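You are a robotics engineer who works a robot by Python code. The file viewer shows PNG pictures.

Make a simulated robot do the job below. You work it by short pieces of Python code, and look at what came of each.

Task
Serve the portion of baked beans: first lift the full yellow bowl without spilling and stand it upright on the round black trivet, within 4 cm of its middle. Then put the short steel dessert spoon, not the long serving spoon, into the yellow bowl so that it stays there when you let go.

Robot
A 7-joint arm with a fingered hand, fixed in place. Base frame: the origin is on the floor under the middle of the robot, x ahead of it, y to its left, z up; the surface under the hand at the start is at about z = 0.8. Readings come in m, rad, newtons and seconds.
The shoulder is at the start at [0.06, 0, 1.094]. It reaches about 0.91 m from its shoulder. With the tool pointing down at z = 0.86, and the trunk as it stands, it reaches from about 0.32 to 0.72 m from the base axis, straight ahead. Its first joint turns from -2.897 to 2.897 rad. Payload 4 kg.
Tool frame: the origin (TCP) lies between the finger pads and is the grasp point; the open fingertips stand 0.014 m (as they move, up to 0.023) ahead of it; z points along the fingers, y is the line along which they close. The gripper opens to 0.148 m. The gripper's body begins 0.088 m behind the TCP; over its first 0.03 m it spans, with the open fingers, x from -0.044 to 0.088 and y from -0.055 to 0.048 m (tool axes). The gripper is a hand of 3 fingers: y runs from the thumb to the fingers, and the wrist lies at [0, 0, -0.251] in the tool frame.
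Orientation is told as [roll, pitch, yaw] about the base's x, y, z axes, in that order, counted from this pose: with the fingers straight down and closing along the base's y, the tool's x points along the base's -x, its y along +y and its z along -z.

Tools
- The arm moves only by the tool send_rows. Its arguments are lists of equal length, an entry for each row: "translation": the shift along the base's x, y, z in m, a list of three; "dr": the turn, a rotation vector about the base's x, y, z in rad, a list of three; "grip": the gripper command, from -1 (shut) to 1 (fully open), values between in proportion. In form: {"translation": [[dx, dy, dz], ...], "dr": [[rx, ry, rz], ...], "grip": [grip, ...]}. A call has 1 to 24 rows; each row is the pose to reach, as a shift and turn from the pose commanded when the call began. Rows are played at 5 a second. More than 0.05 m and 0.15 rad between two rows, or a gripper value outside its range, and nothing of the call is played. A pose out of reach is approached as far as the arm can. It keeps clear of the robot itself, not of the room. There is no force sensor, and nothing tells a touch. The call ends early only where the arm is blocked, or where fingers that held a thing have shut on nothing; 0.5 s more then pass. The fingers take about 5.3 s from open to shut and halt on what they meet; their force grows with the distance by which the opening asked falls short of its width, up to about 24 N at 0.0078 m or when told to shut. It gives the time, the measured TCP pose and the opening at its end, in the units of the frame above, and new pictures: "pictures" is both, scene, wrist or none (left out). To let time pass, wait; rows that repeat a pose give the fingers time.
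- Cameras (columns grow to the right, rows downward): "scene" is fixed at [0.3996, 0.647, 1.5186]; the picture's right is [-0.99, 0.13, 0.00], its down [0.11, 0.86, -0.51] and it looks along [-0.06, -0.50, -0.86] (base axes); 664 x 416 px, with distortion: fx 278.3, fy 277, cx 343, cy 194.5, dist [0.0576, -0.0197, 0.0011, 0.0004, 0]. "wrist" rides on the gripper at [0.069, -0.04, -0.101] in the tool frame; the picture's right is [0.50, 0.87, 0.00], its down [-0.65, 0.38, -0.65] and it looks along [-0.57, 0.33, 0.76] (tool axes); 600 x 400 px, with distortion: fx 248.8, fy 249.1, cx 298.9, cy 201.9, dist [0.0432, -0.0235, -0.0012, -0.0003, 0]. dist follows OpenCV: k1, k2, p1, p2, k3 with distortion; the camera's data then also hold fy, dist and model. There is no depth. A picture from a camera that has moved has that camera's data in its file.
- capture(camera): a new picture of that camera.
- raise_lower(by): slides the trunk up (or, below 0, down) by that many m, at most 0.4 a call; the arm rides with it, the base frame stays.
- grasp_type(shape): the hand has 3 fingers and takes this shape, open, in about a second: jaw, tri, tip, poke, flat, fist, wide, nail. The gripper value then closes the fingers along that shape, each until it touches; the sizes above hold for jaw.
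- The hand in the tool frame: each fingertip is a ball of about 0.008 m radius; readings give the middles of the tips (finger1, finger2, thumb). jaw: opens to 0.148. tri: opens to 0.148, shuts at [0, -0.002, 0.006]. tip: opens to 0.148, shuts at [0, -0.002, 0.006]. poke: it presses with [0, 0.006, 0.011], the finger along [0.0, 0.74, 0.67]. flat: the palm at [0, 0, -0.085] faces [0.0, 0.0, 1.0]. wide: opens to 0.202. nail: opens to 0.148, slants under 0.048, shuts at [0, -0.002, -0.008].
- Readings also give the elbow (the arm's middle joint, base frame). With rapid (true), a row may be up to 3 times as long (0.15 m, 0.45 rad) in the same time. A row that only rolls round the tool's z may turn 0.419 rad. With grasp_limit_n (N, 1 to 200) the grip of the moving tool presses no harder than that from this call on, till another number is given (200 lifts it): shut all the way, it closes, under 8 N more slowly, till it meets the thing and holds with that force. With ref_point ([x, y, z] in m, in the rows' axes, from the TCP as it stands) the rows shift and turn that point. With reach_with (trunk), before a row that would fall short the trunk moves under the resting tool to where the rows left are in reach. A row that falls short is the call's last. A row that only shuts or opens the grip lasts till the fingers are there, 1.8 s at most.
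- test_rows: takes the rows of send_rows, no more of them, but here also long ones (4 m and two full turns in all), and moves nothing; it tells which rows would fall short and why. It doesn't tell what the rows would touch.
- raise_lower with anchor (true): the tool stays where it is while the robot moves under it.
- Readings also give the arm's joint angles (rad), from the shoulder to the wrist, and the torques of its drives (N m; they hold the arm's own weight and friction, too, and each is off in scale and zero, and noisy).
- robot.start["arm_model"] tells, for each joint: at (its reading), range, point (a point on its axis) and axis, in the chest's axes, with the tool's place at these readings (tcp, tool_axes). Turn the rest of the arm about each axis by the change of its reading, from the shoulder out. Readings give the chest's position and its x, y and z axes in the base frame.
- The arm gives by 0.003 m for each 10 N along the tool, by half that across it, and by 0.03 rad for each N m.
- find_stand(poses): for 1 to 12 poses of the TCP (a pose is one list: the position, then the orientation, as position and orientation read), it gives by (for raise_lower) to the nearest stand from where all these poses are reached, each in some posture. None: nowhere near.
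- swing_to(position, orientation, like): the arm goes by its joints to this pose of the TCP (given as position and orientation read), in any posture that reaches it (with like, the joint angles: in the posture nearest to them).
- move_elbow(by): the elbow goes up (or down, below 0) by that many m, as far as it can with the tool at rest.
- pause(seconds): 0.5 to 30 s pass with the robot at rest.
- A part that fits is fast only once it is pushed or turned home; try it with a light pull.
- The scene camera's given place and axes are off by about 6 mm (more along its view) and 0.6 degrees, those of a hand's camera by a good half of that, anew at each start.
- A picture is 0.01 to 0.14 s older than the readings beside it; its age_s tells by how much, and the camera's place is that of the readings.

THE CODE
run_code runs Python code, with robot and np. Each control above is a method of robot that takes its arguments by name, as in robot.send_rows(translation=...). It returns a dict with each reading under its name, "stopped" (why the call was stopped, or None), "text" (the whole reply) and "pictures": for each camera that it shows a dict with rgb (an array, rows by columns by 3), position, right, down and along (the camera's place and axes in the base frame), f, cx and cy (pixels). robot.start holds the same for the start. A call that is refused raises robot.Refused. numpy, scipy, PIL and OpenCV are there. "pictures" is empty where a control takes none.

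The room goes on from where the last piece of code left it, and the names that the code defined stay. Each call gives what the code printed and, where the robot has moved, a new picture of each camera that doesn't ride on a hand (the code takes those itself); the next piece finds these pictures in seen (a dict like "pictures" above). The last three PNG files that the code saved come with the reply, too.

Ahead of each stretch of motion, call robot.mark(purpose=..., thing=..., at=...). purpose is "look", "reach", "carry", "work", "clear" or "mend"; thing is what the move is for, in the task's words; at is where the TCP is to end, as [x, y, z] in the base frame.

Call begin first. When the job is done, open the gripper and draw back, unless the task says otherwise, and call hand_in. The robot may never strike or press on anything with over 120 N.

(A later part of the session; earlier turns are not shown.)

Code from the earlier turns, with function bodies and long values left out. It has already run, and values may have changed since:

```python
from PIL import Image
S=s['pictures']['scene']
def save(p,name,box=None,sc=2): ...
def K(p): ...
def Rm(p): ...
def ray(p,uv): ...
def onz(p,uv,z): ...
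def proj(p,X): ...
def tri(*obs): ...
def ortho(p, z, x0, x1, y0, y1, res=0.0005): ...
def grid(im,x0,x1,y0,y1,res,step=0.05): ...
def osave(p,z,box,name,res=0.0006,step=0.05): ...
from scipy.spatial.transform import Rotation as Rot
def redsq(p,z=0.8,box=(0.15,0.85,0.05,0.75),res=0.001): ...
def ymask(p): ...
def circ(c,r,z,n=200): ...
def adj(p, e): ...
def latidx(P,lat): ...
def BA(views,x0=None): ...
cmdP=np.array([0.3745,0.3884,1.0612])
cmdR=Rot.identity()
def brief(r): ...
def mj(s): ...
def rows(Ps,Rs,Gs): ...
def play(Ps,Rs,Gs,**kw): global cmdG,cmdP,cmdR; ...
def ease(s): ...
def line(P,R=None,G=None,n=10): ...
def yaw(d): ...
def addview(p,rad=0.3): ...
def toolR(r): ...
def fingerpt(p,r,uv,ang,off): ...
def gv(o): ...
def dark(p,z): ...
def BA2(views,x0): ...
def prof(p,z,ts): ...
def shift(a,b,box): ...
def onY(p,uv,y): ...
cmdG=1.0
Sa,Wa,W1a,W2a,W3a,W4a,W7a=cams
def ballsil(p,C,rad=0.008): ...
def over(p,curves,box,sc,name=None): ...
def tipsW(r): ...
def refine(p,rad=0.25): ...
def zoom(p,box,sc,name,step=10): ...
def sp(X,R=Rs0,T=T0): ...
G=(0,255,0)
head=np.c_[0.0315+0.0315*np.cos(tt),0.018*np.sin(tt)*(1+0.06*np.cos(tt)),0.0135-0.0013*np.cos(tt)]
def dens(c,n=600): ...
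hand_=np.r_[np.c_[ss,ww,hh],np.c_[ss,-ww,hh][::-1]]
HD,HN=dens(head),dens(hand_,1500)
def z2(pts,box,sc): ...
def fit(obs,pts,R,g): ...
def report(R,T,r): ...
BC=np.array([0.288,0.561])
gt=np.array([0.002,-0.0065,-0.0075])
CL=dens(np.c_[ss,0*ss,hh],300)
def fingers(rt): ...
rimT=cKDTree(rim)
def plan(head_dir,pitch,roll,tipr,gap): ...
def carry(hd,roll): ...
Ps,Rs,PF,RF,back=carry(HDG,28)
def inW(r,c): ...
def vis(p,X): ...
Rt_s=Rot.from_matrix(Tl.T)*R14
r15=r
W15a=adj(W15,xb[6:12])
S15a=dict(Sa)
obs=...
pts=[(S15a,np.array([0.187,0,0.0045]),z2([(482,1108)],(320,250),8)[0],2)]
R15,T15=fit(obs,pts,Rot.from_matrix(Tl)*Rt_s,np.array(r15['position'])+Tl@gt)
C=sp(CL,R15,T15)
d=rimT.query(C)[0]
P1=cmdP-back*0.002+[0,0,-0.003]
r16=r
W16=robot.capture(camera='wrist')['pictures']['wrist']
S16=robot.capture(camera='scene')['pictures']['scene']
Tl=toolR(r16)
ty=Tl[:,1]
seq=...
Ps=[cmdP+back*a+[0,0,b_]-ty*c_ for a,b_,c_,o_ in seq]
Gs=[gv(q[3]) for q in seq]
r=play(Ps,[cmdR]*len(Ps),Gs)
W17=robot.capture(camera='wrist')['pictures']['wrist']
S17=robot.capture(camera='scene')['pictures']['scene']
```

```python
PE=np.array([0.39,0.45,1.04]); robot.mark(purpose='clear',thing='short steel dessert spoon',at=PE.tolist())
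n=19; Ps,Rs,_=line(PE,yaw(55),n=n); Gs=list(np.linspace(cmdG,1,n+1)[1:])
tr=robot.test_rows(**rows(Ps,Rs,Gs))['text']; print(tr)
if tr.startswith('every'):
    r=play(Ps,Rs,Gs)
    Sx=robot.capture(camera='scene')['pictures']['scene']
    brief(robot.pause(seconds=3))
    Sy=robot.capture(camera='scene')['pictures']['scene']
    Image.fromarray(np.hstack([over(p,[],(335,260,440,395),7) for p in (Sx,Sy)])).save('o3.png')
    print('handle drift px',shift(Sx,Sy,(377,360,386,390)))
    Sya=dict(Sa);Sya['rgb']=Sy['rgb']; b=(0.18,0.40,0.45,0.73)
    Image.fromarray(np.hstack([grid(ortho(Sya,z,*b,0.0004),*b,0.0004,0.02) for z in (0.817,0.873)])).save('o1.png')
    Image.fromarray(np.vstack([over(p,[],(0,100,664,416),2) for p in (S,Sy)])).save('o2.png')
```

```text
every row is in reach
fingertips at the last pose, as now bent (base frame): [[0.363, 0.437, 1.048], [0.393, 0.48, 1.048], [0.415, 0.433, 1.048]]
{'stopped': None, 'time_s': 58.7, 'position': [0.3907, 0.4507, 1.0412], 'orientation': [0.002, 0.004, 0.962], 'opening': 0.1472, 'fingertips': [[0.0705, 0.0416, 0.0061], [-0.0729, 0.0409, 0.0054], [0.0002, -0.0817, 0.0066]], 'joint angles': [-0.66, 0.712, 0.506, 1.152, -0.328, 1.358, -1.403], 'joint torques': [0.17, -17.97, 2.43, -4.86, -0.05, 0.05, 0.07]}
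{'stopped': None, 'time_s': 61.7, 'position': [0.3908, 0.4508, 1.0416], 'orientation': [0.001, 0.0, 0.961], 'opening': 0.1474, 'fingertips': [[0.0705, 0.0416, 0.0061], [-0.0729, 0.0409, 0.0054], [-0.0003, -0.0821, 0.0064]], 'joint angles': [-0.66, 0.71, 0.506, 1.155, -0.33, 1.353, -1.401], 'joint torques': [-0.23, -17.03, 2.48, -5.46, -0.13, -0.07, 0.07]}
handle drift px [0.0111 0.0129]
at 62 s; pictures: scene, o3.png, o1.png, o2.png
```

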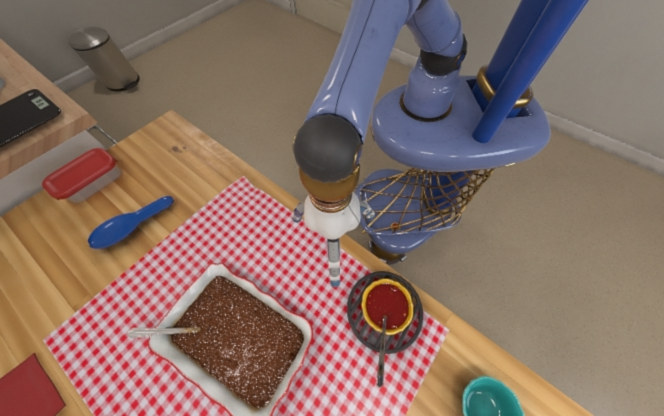

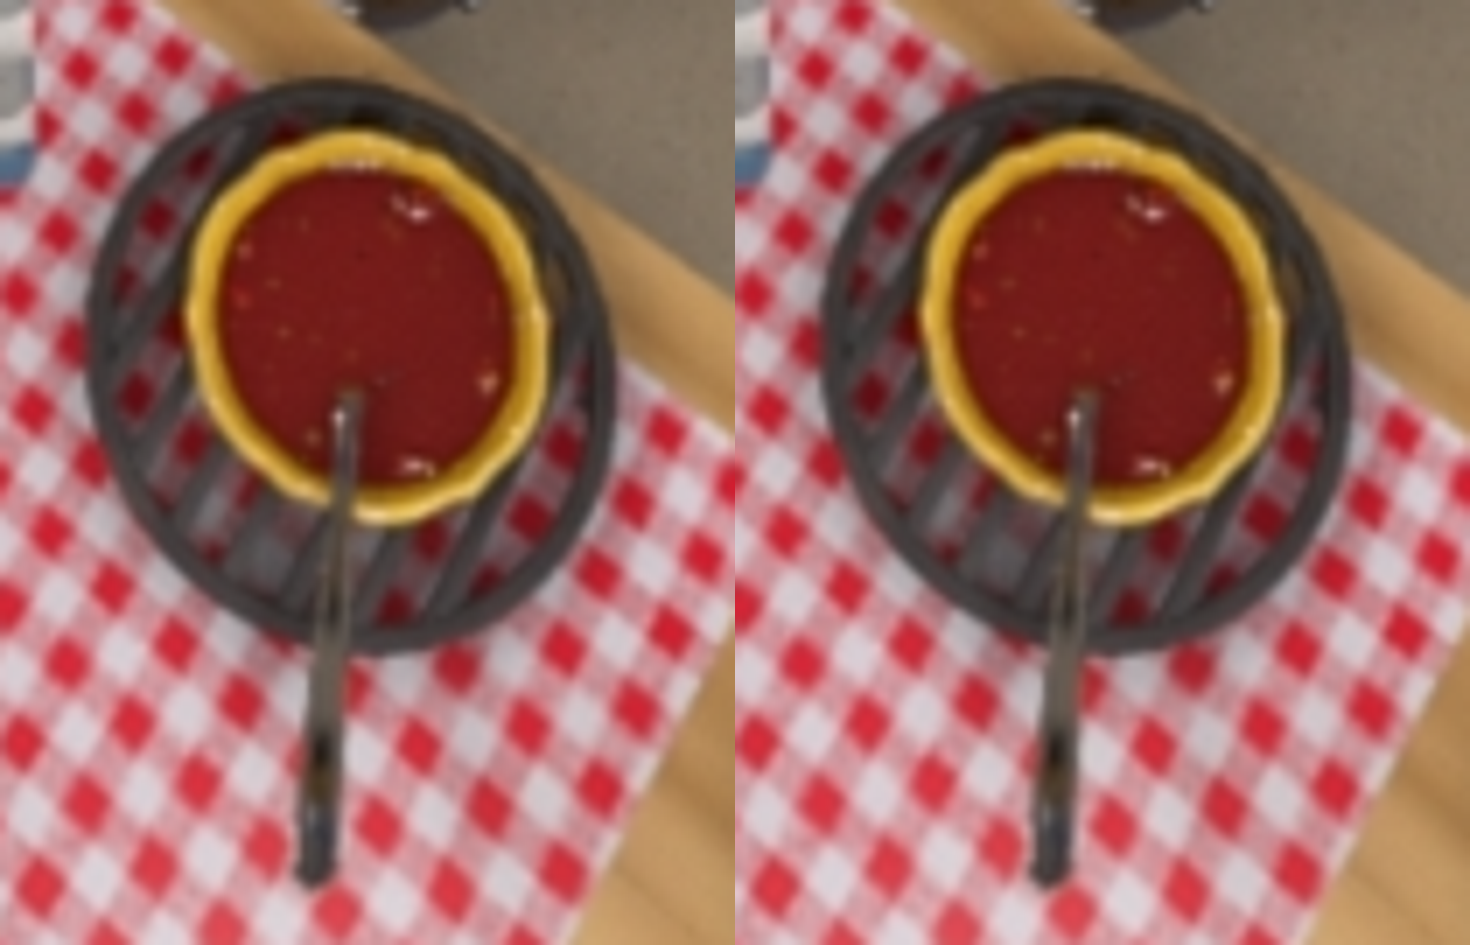

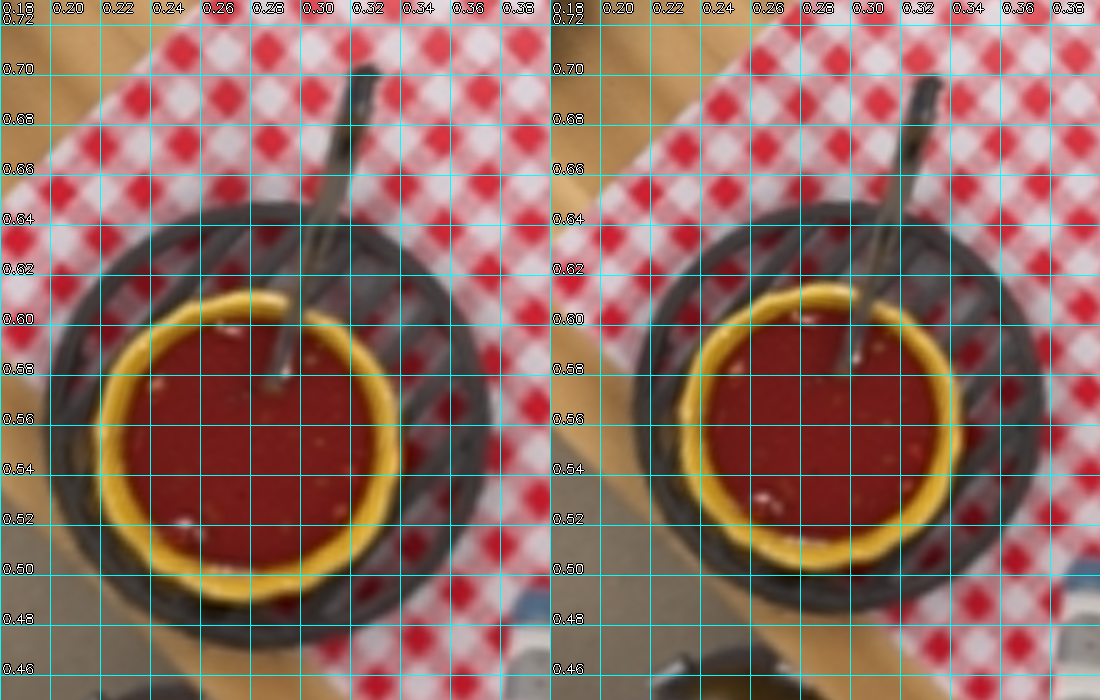

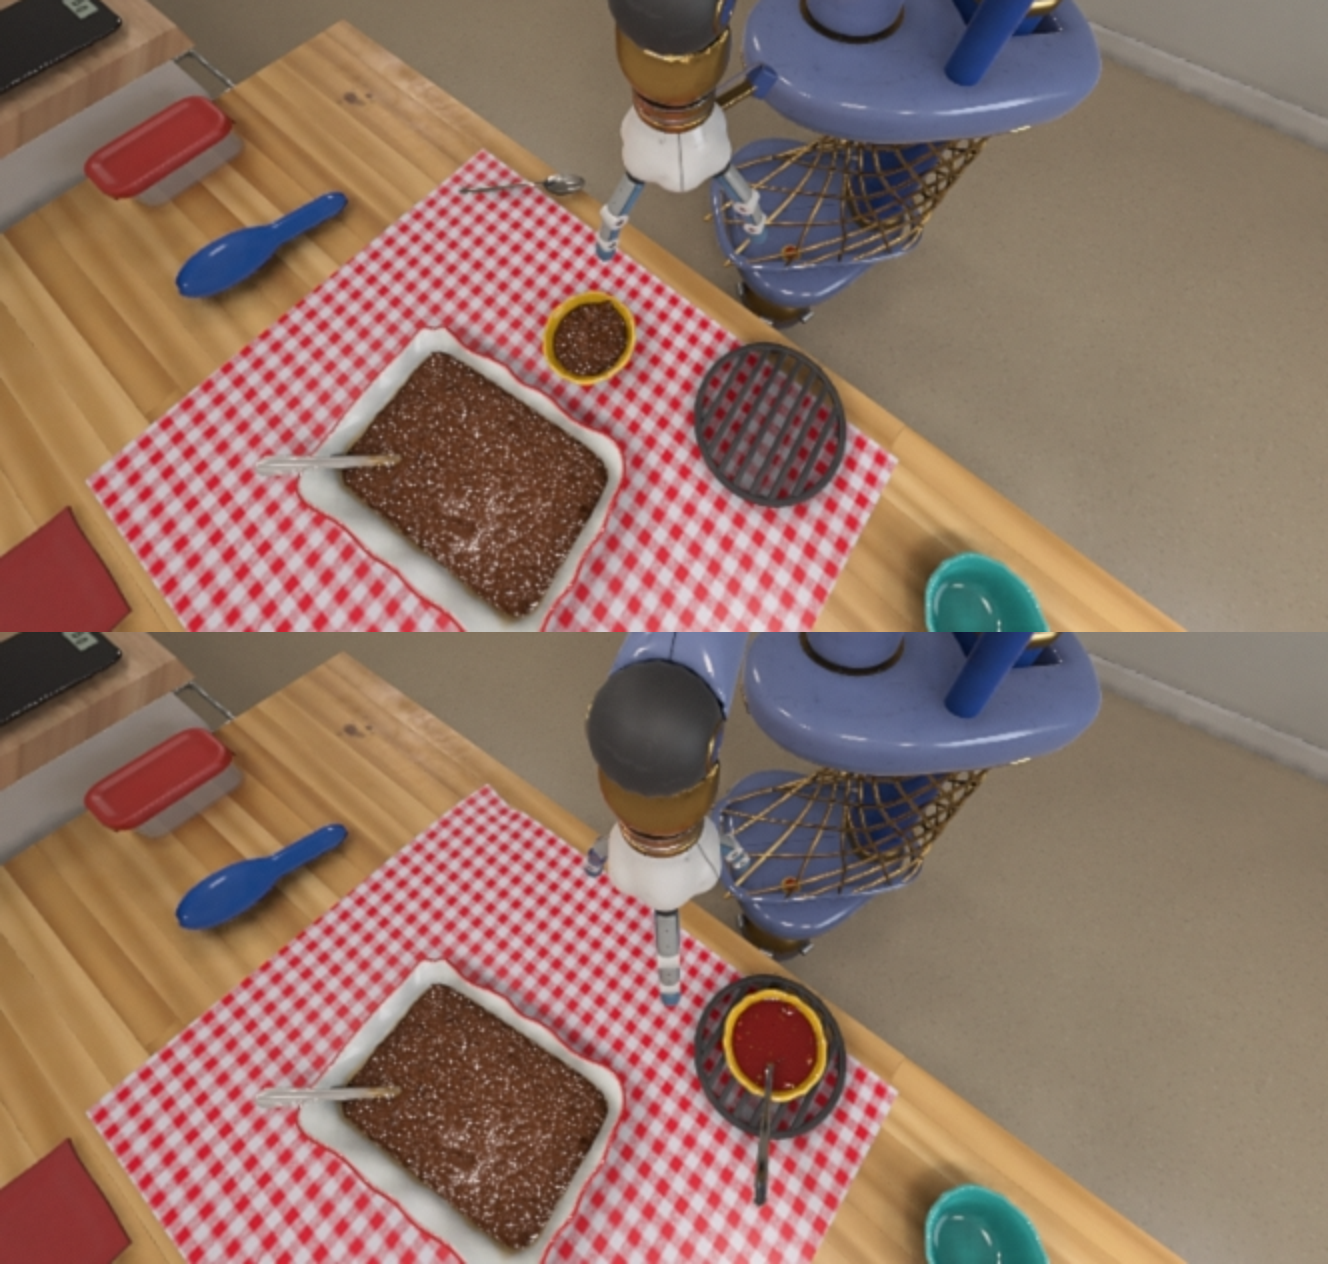

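Request:
hand_in()

```text
Handed in.
```

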